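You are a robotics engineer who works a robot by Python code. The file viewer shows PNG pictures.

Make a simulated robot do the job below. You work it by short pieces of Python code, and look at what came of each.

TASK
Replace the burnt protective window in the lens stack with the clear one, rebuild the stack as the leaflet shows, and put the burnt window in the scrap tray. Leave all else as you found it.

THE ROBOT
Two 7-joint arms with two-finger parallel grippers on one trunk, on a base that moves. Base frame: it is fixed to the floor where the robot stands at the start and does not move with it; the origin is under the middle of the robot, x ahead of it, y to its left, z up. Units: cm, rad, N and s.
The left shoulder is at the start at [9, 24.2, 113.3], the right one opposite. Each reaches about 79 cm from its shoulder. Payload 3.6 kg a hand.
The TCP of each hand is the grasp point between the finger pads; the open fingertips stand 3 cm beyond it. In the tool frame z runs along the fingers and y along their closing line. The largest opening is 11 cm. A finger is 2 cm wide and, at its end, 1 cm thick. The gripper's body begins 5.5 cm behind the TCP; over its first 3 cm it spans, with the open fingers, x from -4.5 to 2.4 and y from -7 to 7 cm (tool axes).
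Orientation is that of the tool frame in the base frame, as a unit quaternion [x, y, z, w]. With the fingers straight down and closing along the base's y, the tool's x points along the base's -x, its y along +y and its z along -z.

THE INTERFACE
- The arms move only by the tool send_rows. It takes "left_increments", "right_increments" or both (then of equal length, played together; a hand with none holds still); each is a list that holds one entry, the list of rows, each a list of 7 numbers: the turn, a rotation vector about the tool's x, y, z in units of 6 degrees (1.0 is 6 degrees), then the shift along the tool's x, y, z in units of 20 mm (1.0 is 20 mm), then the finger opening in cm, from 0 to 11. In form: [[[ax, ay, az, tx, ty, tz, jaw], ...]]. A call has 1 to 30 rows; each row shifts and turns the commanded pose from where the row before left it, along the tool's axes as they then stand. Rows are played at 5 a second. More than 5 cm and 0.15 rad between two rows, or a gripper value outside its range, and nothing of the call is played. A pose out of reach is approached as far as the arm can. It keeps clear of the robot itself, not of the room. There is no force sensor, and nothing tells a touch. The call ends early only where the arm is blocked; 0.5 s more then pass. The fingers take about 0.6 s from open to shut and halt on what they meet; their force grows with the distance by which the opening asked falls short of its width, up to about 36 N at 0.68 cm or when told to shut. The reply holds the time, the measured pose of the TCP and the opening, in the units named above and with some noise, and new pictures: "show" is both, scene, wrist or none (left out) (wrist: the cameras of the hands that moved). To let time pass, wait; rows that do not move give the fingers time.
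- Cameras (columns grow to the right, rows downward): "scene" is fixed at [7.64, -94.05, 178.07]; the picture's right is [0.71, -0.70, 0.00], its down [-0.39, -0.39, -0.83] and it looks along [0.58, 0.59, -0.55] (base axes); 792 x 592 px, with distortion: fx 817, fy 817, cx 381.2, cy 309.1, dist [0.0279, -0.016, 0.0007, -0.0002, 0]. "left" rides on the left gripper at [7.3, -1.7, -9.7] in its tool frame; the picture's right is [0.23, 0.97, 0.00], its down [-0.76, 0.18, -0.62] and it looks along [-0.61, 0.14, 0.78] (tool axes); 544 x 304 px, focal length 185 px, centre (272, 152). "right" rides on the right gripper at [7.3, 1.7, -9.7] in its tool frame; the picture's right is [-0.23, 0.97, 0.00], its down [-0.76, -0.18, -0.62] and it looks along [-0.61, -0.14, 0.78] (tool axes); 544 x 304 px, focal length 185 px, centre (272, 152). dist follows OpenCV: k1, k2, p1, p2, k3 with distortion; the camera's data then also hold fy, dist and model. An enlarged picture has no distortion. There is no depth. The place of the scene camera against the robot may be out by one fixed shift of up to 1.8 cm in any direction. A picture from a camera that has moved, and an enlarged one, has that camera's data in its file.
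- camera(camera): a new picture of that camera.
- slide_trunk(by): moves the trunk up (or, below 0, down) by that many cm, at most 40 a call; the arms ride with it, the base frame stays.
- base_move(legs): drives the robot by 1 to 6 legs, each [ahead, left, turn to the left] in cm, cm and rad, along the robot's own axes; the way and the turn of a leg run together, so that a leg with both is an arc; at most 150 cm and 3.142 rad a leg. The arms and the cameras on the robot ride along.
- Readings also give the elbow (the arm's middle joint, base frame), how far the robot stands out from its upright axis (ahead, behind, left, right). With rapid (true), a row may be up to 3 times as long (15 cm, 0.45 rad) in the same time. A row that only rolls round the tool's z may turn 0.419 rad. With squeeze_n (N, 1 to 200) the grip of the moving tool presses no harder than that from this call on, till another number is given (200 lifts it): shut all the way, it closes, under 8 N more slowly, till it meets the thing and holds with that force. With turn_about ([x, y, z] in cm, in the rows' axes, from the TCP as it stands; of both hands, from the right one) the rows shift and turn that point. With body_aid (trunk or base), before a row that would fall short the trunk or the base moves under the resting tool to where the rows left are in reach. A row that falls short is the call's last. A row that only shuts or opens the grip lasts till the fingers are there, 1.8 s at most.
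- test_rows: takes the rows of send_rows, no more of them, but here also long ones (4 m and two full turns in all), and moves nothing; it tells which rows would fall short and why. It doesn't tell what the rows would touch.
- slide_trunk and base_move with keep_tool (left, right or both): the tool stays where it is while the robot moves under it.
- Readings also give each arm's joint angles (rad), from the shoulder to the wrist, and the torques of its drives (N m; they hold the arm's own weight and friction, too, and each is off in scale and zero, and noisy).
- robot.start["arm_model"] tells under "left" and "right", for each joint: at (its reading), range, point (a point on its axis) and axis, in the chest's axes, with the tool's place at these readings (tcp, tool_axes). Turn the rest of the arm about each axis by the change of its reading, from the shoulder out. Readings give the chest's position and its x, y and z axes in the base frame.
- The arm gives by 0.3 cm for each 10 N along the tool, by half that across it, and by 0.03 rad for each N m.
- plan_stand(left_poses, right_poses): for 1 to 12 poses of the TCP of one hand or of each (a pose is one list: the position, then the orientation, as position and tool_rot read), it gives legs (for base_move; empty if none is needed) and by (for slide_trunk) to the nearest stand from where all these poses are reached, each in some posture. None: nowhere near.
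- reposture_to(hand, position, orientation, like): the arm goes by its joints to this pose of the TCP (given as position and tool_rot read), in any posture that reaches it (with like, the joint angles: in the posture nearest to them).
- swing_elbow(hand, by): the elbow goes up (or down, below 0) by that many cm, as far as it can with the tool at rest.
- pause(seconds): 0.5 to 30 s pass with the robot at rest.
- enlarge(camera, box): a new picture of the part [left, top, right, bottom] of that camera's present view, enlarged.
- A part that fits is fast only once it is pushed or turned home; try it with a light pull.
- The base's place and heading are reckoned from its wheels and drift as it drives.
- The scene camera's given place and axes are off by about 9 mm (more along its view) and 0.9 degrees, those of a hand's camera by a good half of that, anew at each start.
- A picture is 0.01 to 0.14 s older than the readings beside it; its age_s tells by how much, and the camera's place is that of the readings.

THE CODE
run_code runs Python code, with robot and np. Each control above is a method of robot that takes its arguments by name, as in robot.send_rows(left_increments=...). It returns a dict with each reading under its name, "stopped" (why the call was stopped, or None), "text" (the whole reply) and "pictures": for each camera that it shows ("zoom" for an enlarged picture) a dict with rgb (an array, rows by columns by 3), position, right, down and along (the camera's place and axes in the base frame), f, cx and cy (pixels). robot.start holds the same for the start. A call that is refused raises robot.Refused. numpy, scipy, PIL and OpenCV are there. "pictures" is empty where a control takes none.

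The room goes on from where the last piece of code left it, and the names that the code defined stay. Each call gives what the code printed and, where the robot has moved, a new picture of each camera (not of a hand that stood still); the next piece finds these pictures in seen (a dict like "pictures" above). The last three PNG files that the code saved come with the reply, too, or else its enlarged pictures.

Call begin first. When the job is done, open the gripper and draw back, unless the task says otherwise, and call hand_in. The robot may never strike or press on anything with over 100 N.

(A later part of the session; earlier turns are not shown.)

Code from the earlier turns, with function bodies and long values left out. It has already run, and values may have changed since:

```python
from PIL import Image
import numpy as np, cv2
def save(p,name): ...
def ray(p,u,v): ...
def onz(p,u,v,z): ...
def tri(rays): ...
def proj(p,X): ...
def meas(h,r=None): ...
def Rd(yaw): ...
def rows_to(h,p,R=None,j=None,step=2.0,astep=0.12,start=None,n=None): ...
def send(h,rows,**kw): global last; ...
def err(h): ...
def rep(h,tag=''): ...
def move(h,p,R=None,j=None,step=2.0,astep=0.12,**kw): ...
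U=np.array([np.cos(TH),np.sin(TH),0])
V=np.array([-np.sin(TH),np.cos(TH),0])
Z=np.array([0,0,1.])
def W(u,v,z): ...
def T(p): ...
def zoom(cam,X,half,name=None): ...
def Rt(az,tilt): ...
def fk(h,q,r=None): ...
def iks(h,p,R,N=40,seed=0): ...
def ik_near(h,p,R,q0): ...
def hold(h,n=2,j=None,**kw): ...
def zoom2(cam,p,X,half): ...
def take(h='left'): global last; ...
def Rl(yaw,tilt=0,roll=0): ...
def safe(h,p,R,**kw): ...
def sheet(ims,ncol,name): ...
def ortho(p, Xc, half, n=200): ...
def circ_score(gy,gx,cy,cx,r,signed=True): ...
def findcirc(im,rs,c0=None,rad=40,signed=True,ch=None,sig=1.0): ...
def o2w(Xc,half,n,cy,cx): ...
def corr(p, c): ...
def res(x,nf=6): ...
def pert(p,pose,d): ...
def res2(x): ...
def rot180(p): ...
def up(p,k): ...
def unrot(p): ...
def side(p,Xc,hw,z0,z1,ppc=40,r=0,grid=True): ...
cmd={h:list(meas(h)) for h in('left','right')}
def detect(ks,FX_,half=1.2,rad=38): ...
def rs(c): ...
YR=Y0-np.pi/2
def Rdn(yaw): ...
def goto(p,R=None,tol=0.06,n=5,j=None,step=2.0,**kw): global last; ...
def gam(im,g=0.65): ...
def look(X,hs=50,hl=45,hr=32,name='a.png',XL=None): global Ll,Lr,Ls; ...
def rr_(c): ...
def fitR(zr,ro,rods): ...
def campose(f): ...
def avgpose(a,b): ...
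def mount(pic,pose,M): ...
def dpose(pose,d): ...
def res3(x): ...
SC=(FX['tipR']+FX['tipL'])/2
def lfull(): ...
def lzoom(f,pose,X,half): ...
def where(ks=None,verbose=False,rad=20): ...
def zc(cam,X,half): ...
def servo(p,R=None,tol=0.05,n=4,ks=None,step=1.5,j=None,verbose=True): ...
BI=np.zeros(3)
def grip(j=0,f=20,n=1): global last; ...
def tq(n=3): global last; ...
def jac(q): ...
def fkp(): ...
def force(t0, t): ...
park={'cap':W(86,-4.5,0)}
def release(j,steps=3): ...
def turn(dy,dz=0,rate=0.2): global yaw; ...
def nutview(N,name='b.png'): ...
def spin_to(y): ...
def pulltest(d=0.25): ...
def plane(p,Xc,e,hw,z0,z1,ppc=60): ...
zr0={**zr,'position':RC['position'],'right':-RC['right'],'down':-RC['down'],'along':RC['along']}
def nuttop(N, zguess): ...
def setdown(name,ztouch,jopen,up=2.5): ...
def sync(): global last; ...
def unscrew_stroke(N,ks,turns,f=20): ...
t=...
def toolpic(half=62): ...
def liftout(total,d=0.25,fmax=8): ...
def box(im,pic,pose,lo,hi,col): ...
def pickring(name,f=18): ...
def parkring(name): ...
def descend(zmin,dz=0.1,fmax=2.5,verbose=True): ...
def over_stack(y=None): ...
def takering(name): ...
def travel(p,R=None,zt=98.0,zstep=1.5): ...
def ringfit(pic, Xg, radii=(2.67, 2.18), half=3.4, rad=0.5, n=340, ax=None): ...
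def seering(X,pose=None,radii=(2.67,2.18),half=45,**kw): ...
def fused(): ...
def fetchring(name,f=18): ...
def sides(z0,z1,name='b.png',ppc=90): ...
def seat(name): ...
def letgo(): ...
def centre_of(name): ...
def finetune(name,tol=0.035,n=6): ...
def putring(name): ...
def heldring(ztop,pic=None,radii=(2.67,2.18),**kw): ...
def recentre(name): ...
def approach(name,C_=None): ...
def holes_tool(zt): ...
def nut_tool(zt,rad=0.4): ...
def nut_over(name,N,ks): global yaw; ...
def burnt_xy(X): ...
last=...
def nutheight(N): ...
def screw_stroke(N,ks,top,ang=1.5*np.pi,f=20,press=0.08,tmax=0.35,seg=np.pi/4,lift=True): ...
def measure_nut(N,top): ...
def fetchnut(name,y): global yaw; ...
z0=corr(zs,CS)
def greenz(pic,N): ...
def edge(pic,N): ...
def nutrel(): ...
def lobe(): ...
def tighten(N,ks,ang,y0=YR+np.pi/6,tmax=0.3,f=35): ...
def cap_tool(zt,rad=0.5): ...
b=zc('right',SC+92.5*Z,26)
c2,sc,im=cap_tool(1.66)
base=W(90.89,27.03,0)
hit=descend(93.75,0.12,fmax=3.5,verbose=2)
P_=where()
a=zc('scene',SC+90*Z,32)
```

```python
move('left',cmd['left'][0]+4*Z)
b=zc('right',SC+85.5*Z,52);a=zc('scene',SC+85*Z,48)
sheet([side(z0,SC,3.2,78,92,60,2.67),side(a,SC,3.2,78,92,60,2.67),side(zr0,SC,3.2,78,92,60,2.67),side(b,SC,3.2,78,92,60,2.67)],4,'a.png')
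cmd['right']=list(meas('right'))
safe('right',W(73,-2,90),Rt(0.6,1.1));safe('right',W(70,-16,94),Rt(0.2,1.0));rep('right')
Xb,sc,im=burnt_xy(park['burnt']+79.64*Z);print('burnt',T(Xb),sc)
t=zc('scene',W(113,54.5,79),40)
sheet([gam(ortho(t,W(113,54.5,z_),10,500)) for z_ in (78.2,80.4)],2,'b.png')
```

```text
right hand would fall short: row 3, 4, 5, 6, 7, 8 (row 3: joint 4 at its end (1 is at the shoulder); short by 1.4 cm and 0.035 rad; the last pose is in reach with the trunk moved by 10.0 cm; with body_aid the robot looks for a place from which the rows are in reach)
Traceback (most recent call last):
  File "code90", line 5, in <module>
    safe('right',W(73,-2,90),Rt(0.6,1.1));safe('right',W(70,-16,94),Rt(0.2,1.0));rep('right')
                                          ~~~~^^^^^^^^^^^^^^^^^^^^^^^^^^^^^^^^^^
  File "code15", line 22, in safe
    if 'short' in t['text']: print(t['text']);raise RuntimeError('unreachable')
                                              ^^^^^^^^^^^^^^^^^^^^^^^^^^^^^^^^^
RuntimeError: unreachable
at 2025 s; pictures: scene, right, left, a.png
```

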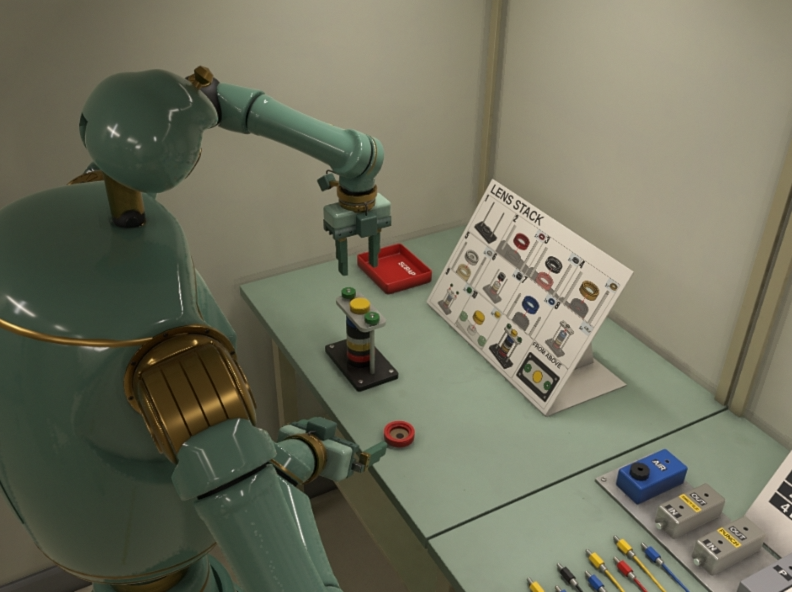

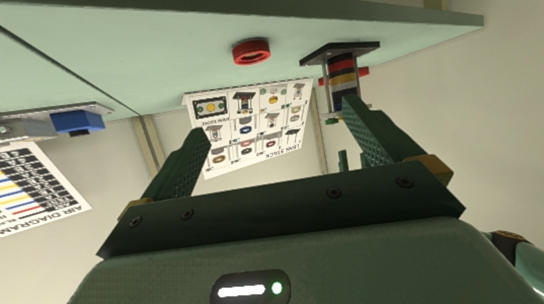

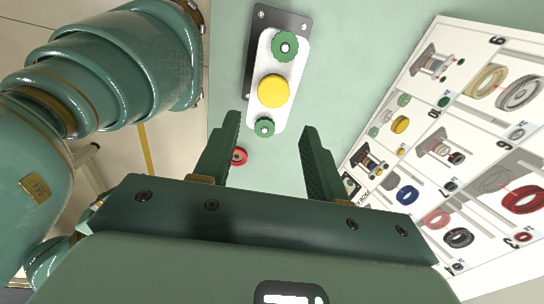

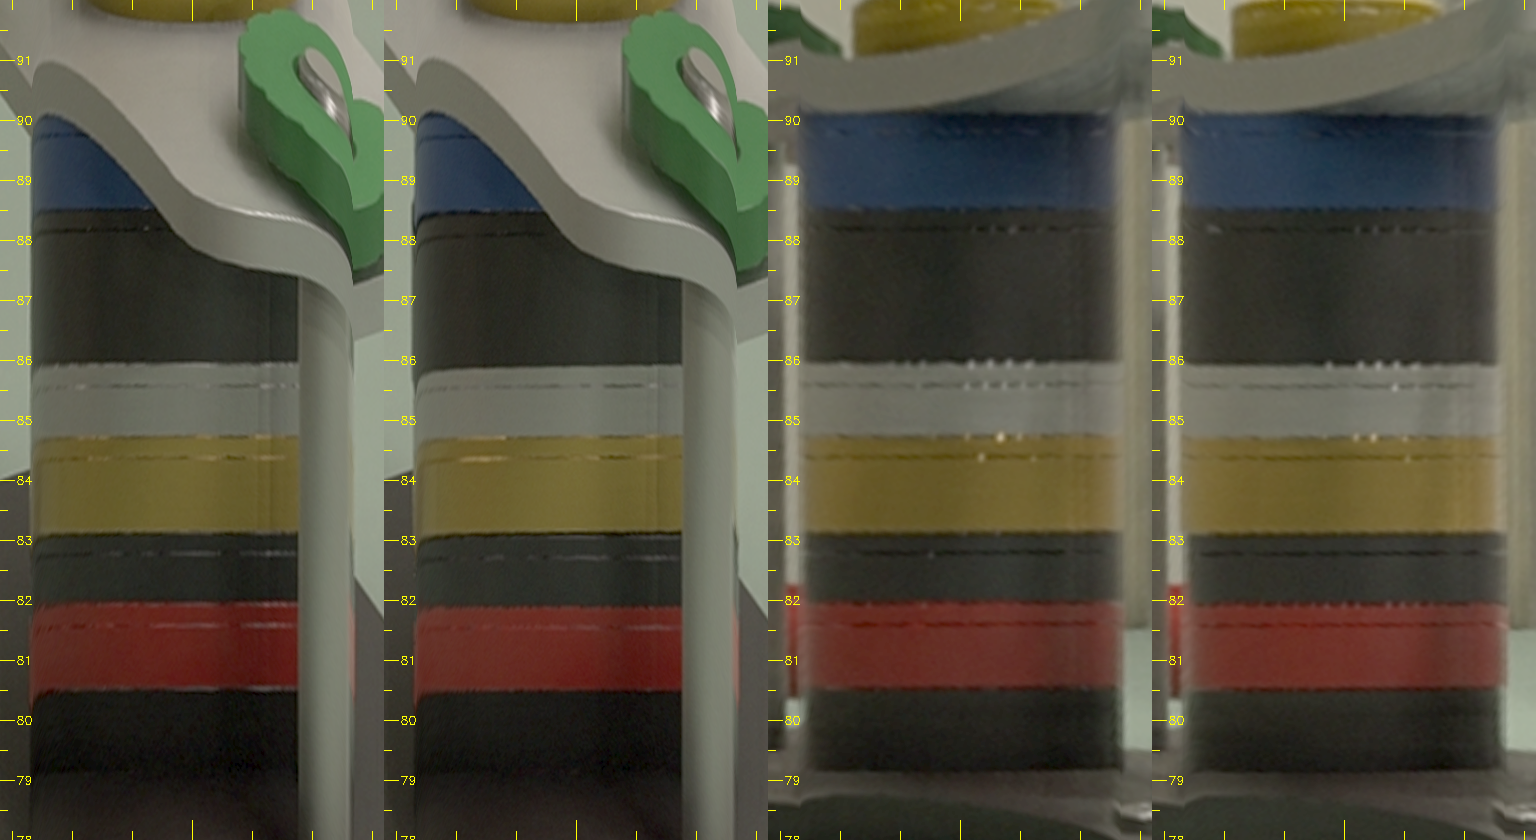

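```python
for (u,v,zz,az,ti) in [(82,-20,97,0,0.8),(82,-20,94,0,0.8),(80,-18,94,0.1,0.7),(82,-14,94,0.2,0.9)]:
    rows=rows_to('right',W(u,v,zz),Rt(az,ti));t=robot.test_rows(right_increments=[rows]);print((u,v,zz,az,ti),t['text'][:140])
    if 'short' not in t['text']: send('right',rows);rep('right');break
Xb,sc,im=burnt_xy(park['burnt']+79.64*Z);print('burnt',T(Xb),sc)
t=zc('scene',W(113,54.5,79),40)
sheet([gam(ortho(t,W(113,54.5,z_),10,500)) for z_ in (78.2,80.4)],2,'b.png')
```

```text
(82, -20, 97, 0, 0.8) right hand would fall short: row 4, 5, 6, 7, 8, 9, 10 (row 4: joint 4 at its end (1 is at the shoulder); short by 1.7 cm and 0.052 rad; the 
(82, -20, 94, 0, 0.8) right hand would fall short: row 6, 8 (row 6: joint 4 at its end (1 is at the shoulder); short by 1.9 cm and 0.07 rad; another posture of th
(80, -18, 94, 0.1, 0.7) right hand would fall short: row 4, 5, 6, 7, 8 (row 4: joint 4 at its end (1 is at the shoulder); short by 2.0 cm and 0.07 rad; the last pos
(82, -14, 94, 0.2, 0.9) every row is in reach
 right pos [74.75, -36.75, 93.94] err [ 0.1  -0.04 -0.06] [ 0.005  0.001 -0.001] w 11.02 q [ 0.41  0.84 -0.91  2.48  0.47 -1.6   1.49] elb [41.67, -57.12, 100.25]
burnt [86.77  5.18 79.64] 0.98
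at 2027 s; pictures: scene, right, b.png
```

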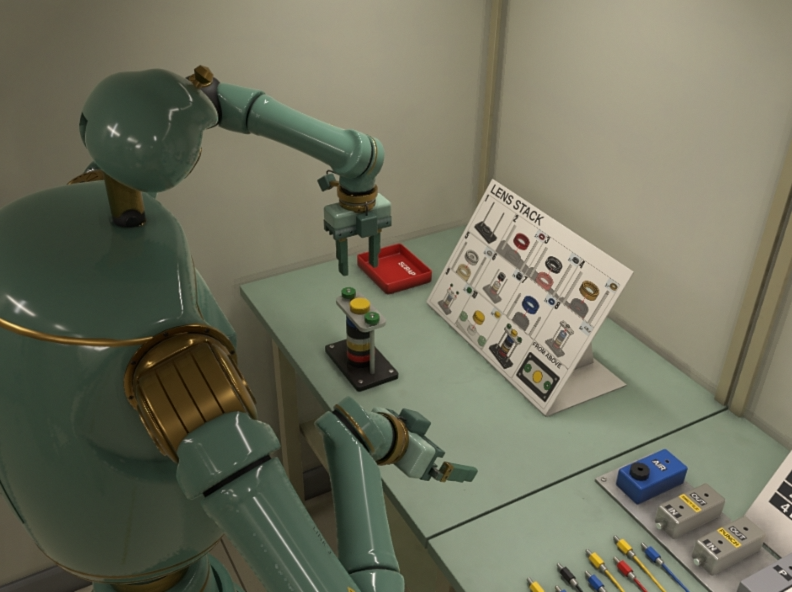

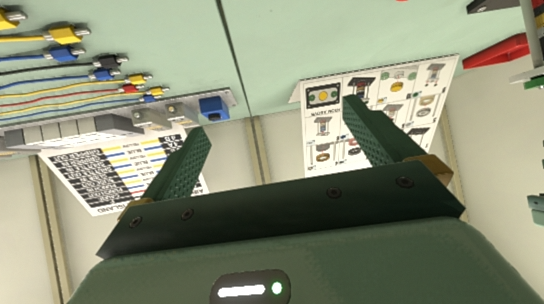

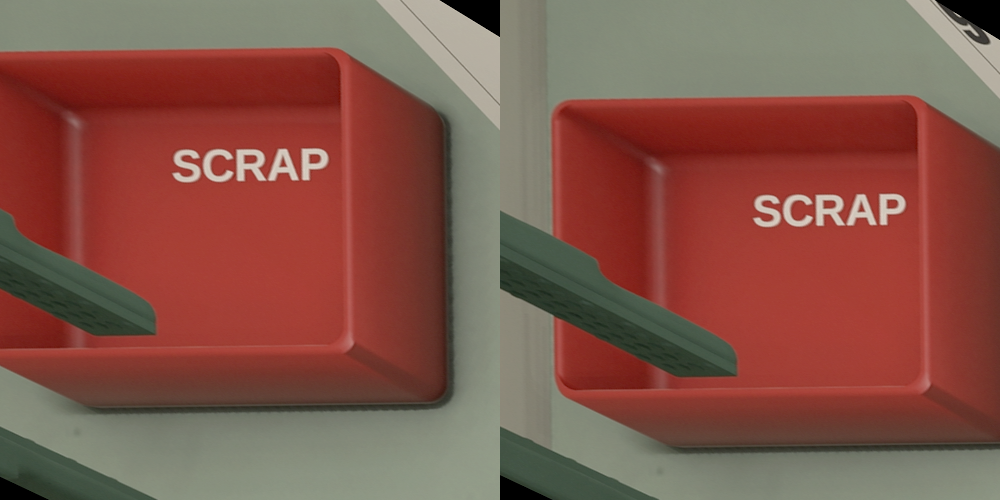

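```python
RT=Rl(0.25,0.42);ax=RT.apply([0,0,1])
sync();move('left',cmd['left'][0],Rdn(0.25),j=6.8)
safe('left',W(86,8,100),RT);rep('left')
X=park['burnt']+79.66*Z;ims=[]
def tcp_for(X,zfloor=0): return X*[1,1,0]+(79.25+zfloor)*Z-2.47*ax
for dz in (8,3):
    safe('left',tcp_for(X)+dz*Z,RT,step=1.5);hold('left',3)
    X,sc,im,pose=seering(X,rad=0.7,half=50);ims.append(im);print(T(X),sc,T(pose[0]-cmd['left'][0]));rep('left')
BI[:]=cmd['left'][0]-pose[0]
move('left',tcp_for(X)+0.9*Z+BI,step=0.7);hold('left',2)
hit=descend(tcp_for(X)[2],0.2,fmax=3,verbose=2);print(hit)
X2,sc,im,pose=seering(X,rad=0.5,half=50);ims.append(im);print(T(X2),sc,T(pose[0]-tcp_for(X2)))
sheet(ims,3,'a.png')
```

```text
sync [-0.23  0.13 -0.24] [ 0.001 -0.     0.001]
 left pos [84.75, -17.02, 99.91] err [ 0.02 -0.26 -0.09] [-0.002  0.001 -0.001] w 6.8 q [ 2.15  0.17 -2.17  2.03  1.74 -1.32  2.5 ] elb [82.79, 6.31, 133.73]
[87.32  5.09 79.66] 1.0 [-0.05 -0.32  0.1 ]
 left pos [84.15, -20.09, 89.63] err [-0.09 -0.24  0.12] [-0.004  0.001 -0.002] w 6.8 q [ 1.89  0.01 -2.26  1.83  1.52 -1.27  2.6 ] elb [83.52, 1.67, 125.52]
[87.26  5.14 79.66] 1.0 [-0.06 -0.11  0.11]
 left pos [84.06, -19.95, 84.63] err [-0.11 -0.06  0.12] [-0.004  0.001 -0.002] w 6.8 q [ 1.7   0.04 -2.22  1.75  1.4  -1.35  2.6 ] elb [84.23, 1.93, 119.87]
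82.01 lag -0.02 F [-0.2  0.2  0.2] | 81.81 lag 0.03 F [ 0.2  0.1 -0.2] | 81.61 lag 0.10 F [ 0.  -0.4 -0.6] | 81.51 lag 0.05 F [ 0.7 -0.  -1.2]
False
[87.46  5.12 79.66] 1.004 [-0.01 -0.19  0.08]
at 2046 s; pictures: scene, left, a.png
```

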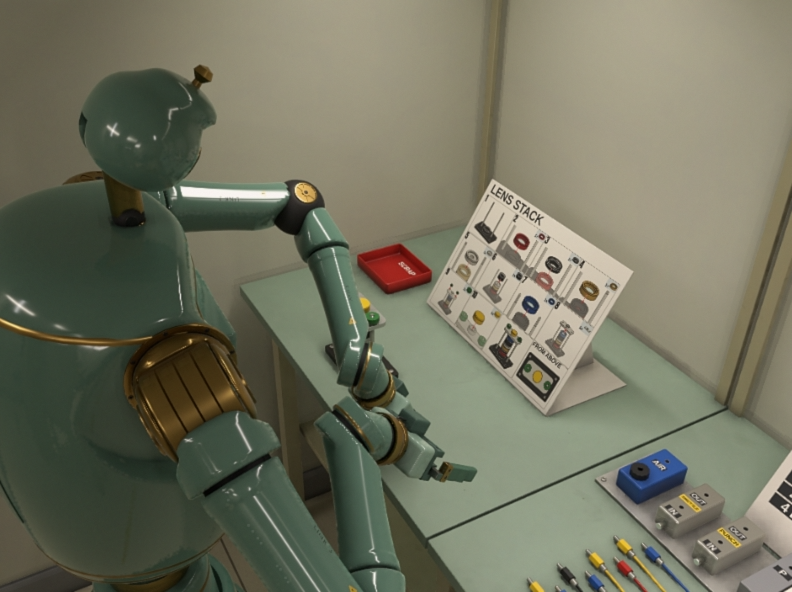

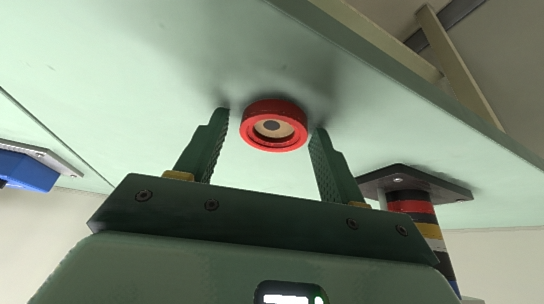

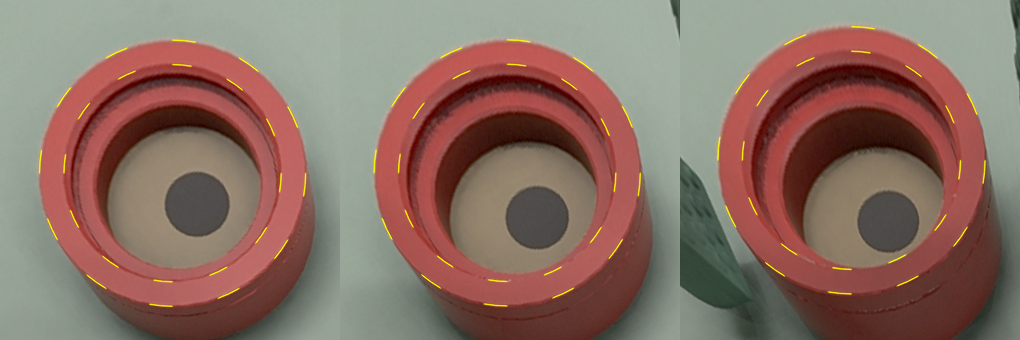

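```python
move('left',cmd['left'][0]+W(0,0.17,0));hold('left',2)
print('w',grip(0,20));off=X2-fused()[0]
move('left',cmd['left'][0]+2*Z,step=0.5);hold('left',2);print(last['left_grip_width'])
safe('left',W(87,7,98),RT);safe('left',W(88,18,106),RT);rep('left')
last=robot.base_move(legs=[[6,3,0]]);print(last['stopped'],last['robot x, y, heading'])
last=robot.slide_trunk(by=-5);print(last['text'])
cmd={h:list(meas(h)) for h in('left','right')};BI[:]=0;sync()
goal=W(112.6,54.3,79.66+0.3)-off
print(T(goal),robot.test_rows(left_increments=[rows_to('left',goal+[0,0,16],RT,step=3)+rows_to('left',goal-[0,0,.5],RT,start=(goal+[0,0,16],RT))])['text'])
```

```text
w 5.28
5.28
 left pos [89.49, -7.99, 106.25] err [ 0.   -0.25  0.25] [-0.002  0.003 -0.001] w 5.27 q [ 2.12  0.63 -1.97  2.15  1.84 -1.6   2.26] elb [82.87, 20.31, 131.39]
None [47.92, -8.11, -0.291]
time_s: 2057.6
left_position: [95.95, -6.71, 101.16]
left_tool_rot: [0.018, 0.978, -0.006, 0.209]
left_grip_width: 5.27
left_joint angles: [2.239, 0.611, -2.042, 2.206, 1.831, -1.536, 2.297]
left_joint torques: [12.52, -1.66, 7.7, -1.23, -0.47, -0.07, 0.0]
left_elbow: [90.15, 21.03, 128.42]
right_position: [81.69, -35.61, 88.45]
right_tool_rot: [0.04, 0.901, -0.014, 0.432]
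right_grip_width: 11.02
right_joint angles: [0.045, 0.518, -0.496, 2.508, 0.429, -1.583, 1.028]
right_joint torques: [3.95, 2.34, 1.58, 5.31, -0.44, 0.34, 0.21]
right_elbow: [43.33, -46.75, 88.29]
trunk travel left (down, up): [-28.0, 48.3]
robot x, y, heading: [47.89, -8.12, -0.291]
stands out: [48.7, 28.7, 47.1, 45.8]
chest position: [53.47, -9.81, 116.75]
chest axes: [[0.9444, -0.2844, -0.1652], [0.2884, 0.9575, 0.0002], [0.1582, -0.0479, 0.9863]]
sync [ 0.1  -0.02 -0.04] [ 0.001  0.003 -0.001]
[111.56  54.13  81.92] every row is in reach
at 2058 s; pictures: scene, right, left
```

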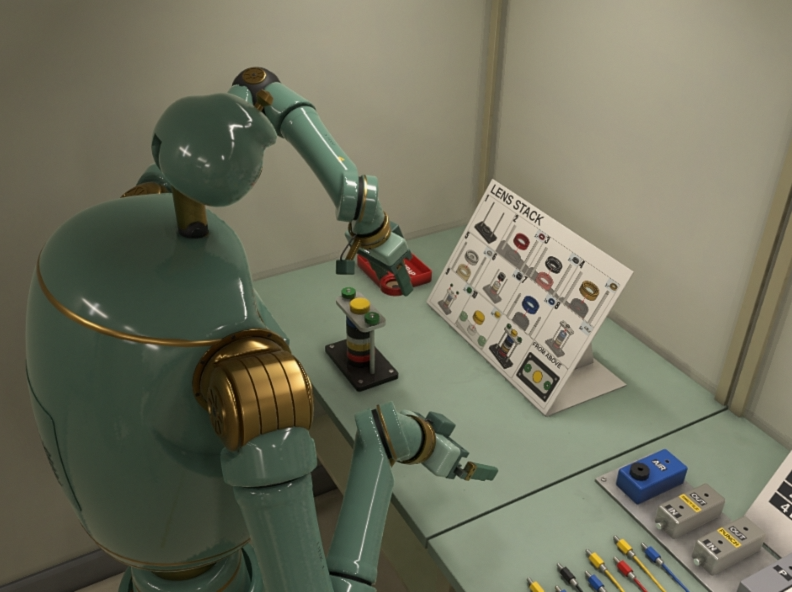

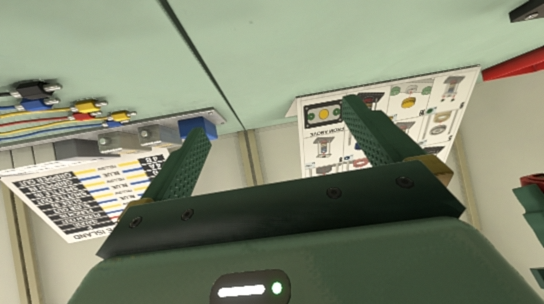

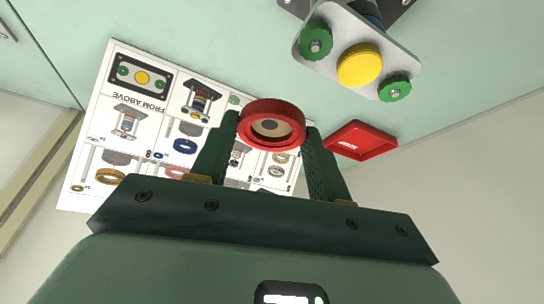

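```python
for p in (W(102,30,102),W(107,40,101),W(110,48,97),goal+[0,0,10],goal+[0,0,5]):
    safe('left',p,RT,step=2.0);print(T(p),last['stands out'],T(last['left_elbow']))
    if last['stands out'][2]>59.5: raise RuntimeError('elbow')
hold('left',3)
f,pose=lfull();z_=lzoom(f,pose,W(113,54.5,80),60)
im=gam(ortho(z_,W(113,54.5,80.6),10,500)).copy();c=pose[0]+off
cv2.circle(im,(int(250-(c@V-54.5)*25),int(250-(c@U-113)*25)),67,(255,255,0),1)
Image.fromarray(im).save('b.png');print(T(c))
save({'rgb':gam(zc('scene',W(113,54.5,82),45)['rgb'])},'a.png')
```

```text
[102.  30. 102.] [56.7, 28.7, 52.8, 45.8] [ 77.57  51.25 124.82]
[107.  40. 101.] [61.6, 28.7, 55.7, 45.8] [ 75.26  54.24 121.83]
[110.  48.  97.] [64.7, 28.7, 55.9, 45.7] [ 75.15  54.58 119.67]
[111.56  54.13  91.92] [66.1, 28.7, 55.5, 45.7] [ 75.85  54.3  116.52]
[111.56  54.13  86.92] [66.1, 28.7, 54.8, 45.7] [ 76.91  53.76 114.62]
[112.49  54.52  85.13]
at 2067 s; pictures: scene, left, b.png, a.png
```

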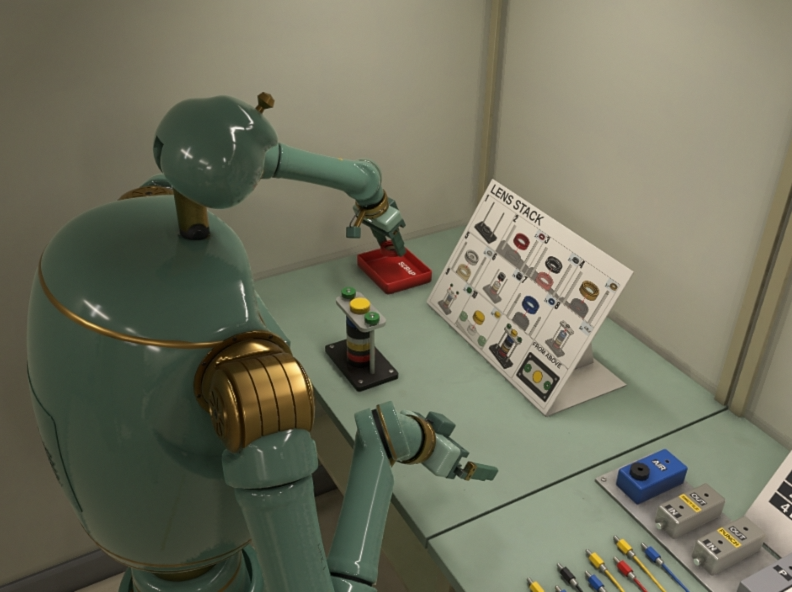

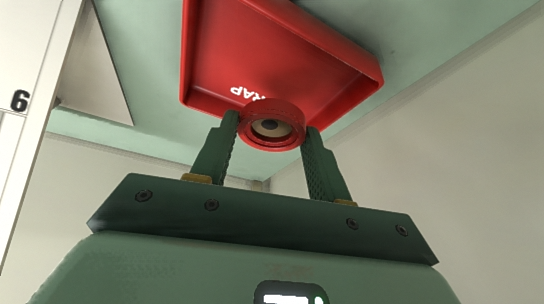

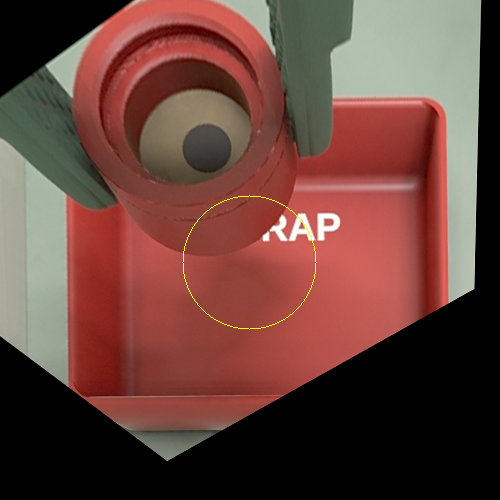

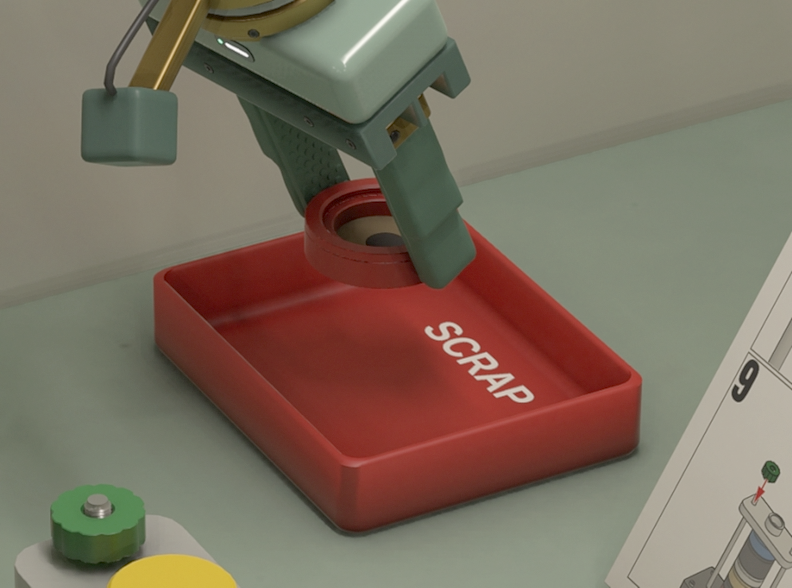

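```python
safe('left',goal+[0,0,1.0]+W(0.3,-0.3,0),RT,step=1.0);hold('left',2)
hit=descend(goal[2]-0.8,0.12,fmax=2.5,verbose=2);print(hit)
if hit:
    move('left',cmd['left'][0]+0.08*Z);hold('left',1);release(6.6,4)
    move('left',cmd['left'][0]+4*Z,step=0.8);safe('left',W(108,50,96),RT);hold('left',2)
print(last['stands out'])
save({'rgb':gam(zc('scene',W(113,54.5,80),35)['rgb'])},'a.png')
```

```text
82.68 lag 0.04 F [ 1.1  0.  -1.5] | 82.56 lag -0.03 F [ 0.8  0.1 -0.9] | 82.44 lag 0.04 F [ 0.5 -0.1 -0.8] | 82.32 lag -0.14 F [ 0.  -0.1 -0.3] | 82.20 lag -0.01 F [ 0.6  0.  -0.5] | 82.08 lag -0.08 F [ 0.5 -0.  -0.6] | 81.96 lag -0.06 F [ 0.4 -0.2 -0.4] | 81.84 lag -0.01 F [0.5 0.3 0.4] | 81.72 lag 0.11 F [0.2 0.1 2.8]
True
[62.9, 28.7, 57.1, 45.8]
at 2087 s; pictures: scene, left, a.png
```

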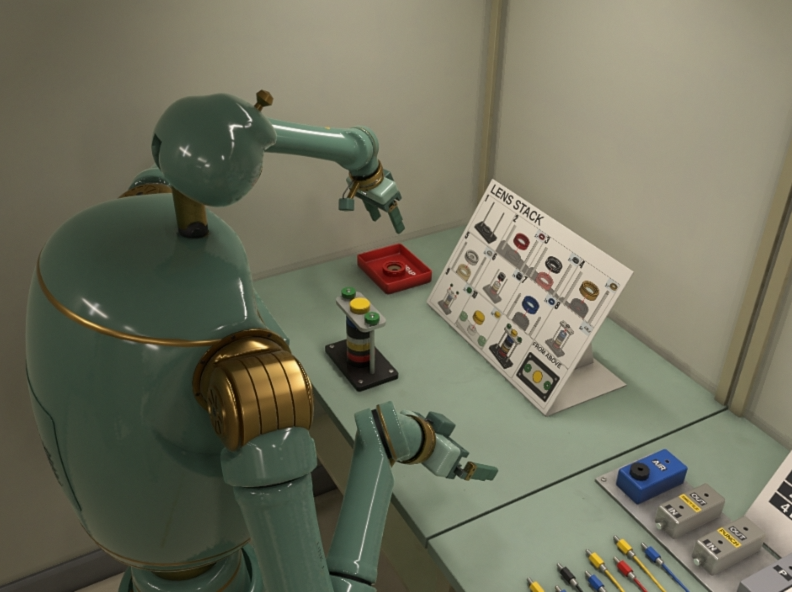

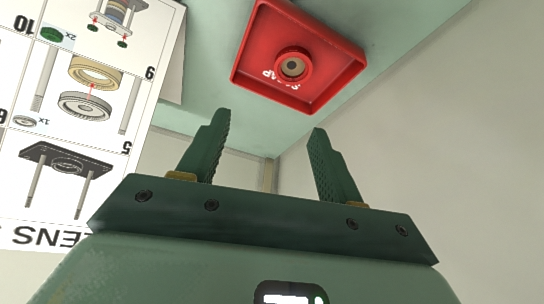

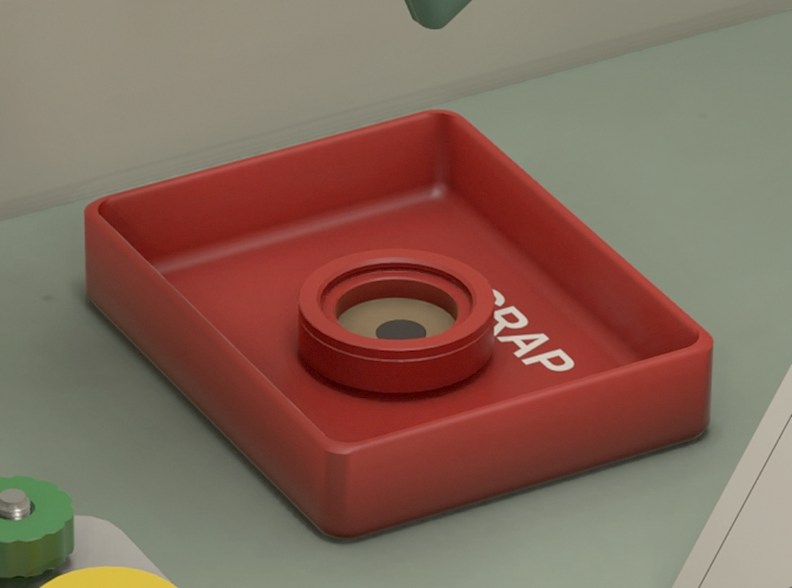

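```python
for p in (W(108,44,103),W(103,30,106),W(97,22,106)):
    safe('left',p,RT,step=2.0);print(last['stands out'])
hold('left',4,j=11)
last=robot.slide_trunk(by=8);print(last['stopped'])
last=robot.base_move(legs=[[-32,0,0]]);print(last['stopped'],T(last['left_position']),T(last['right_position']),last['left_grip_width'],last['right_grip_width'])
last=robot.pause(seconds=3)
s1=robot.camera(camera='scene')['pictures']['scene']['rgb'];s0=robot.start['pictures']['scene']['rgb']
d=np.abs(cv2.GaussianBlur(s1.astype(float),(0,0),1)-cv2.GaussianBlur(s0.astype(float),(0,0),1)).max(2)
Image.fromarray(np.clip(d*4,0,255).astype(np.uint8)).save('b.png')
z=robot.enlarge(camera='scene',box=[290,235,460,400])['pictures']['zoom'];save({'rgb':gam(z['rgb'],.75)},'a.png')
print(nutrel())
```

```text
[62.8, 28.7, 56.2, 45.6]
[57.9, 28.7, 52.2, 45.7]
[51.9, 28.7, 47.8, 45.7]
None
None [ 65.29  22.25 114.35] [ 56.65 -10.76  96.66] 10.95 11.02
{'R': -0.016, 'L': -0.005}
at 2100 s; pictures: scene, right, left, b.png, a.png
```

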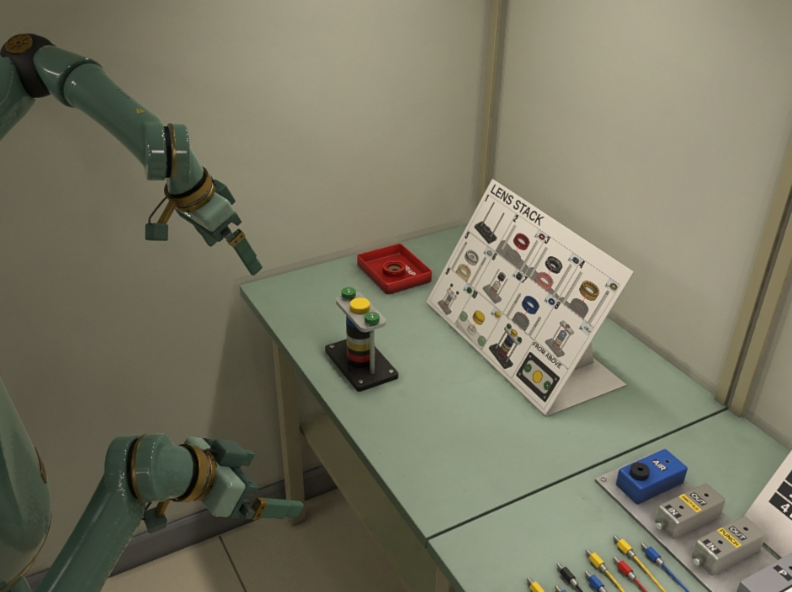

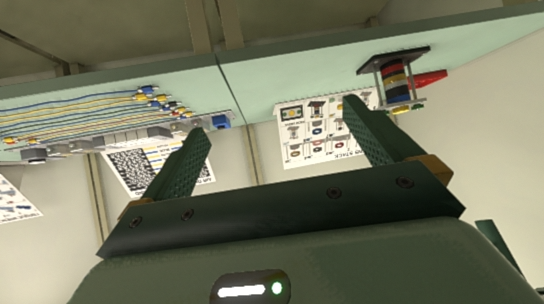

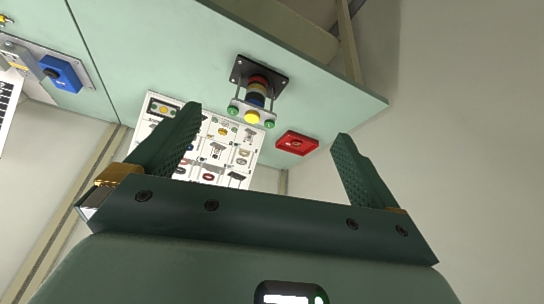

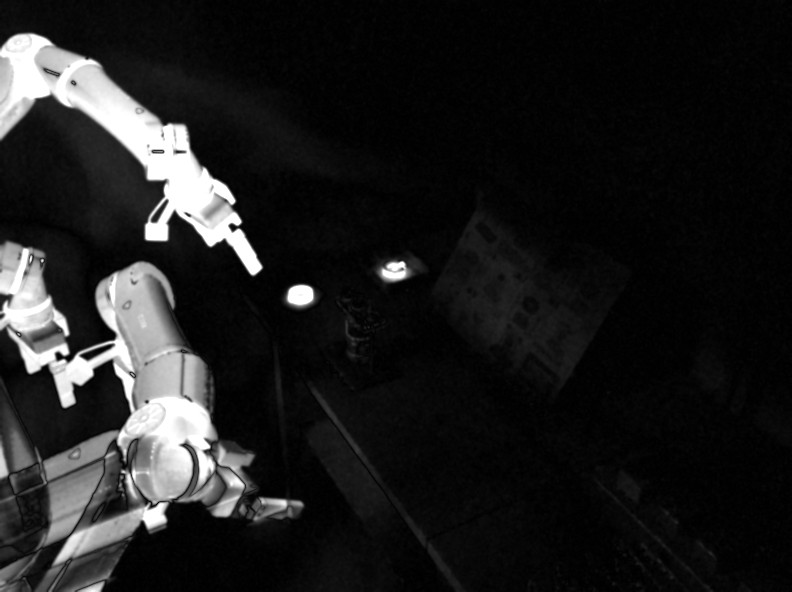

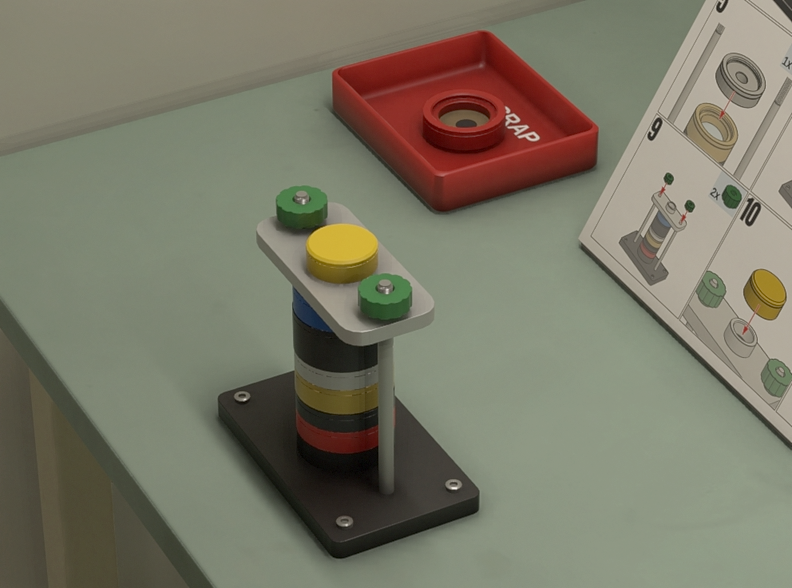

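Request:
hand_in()

```text
Handed in.
```

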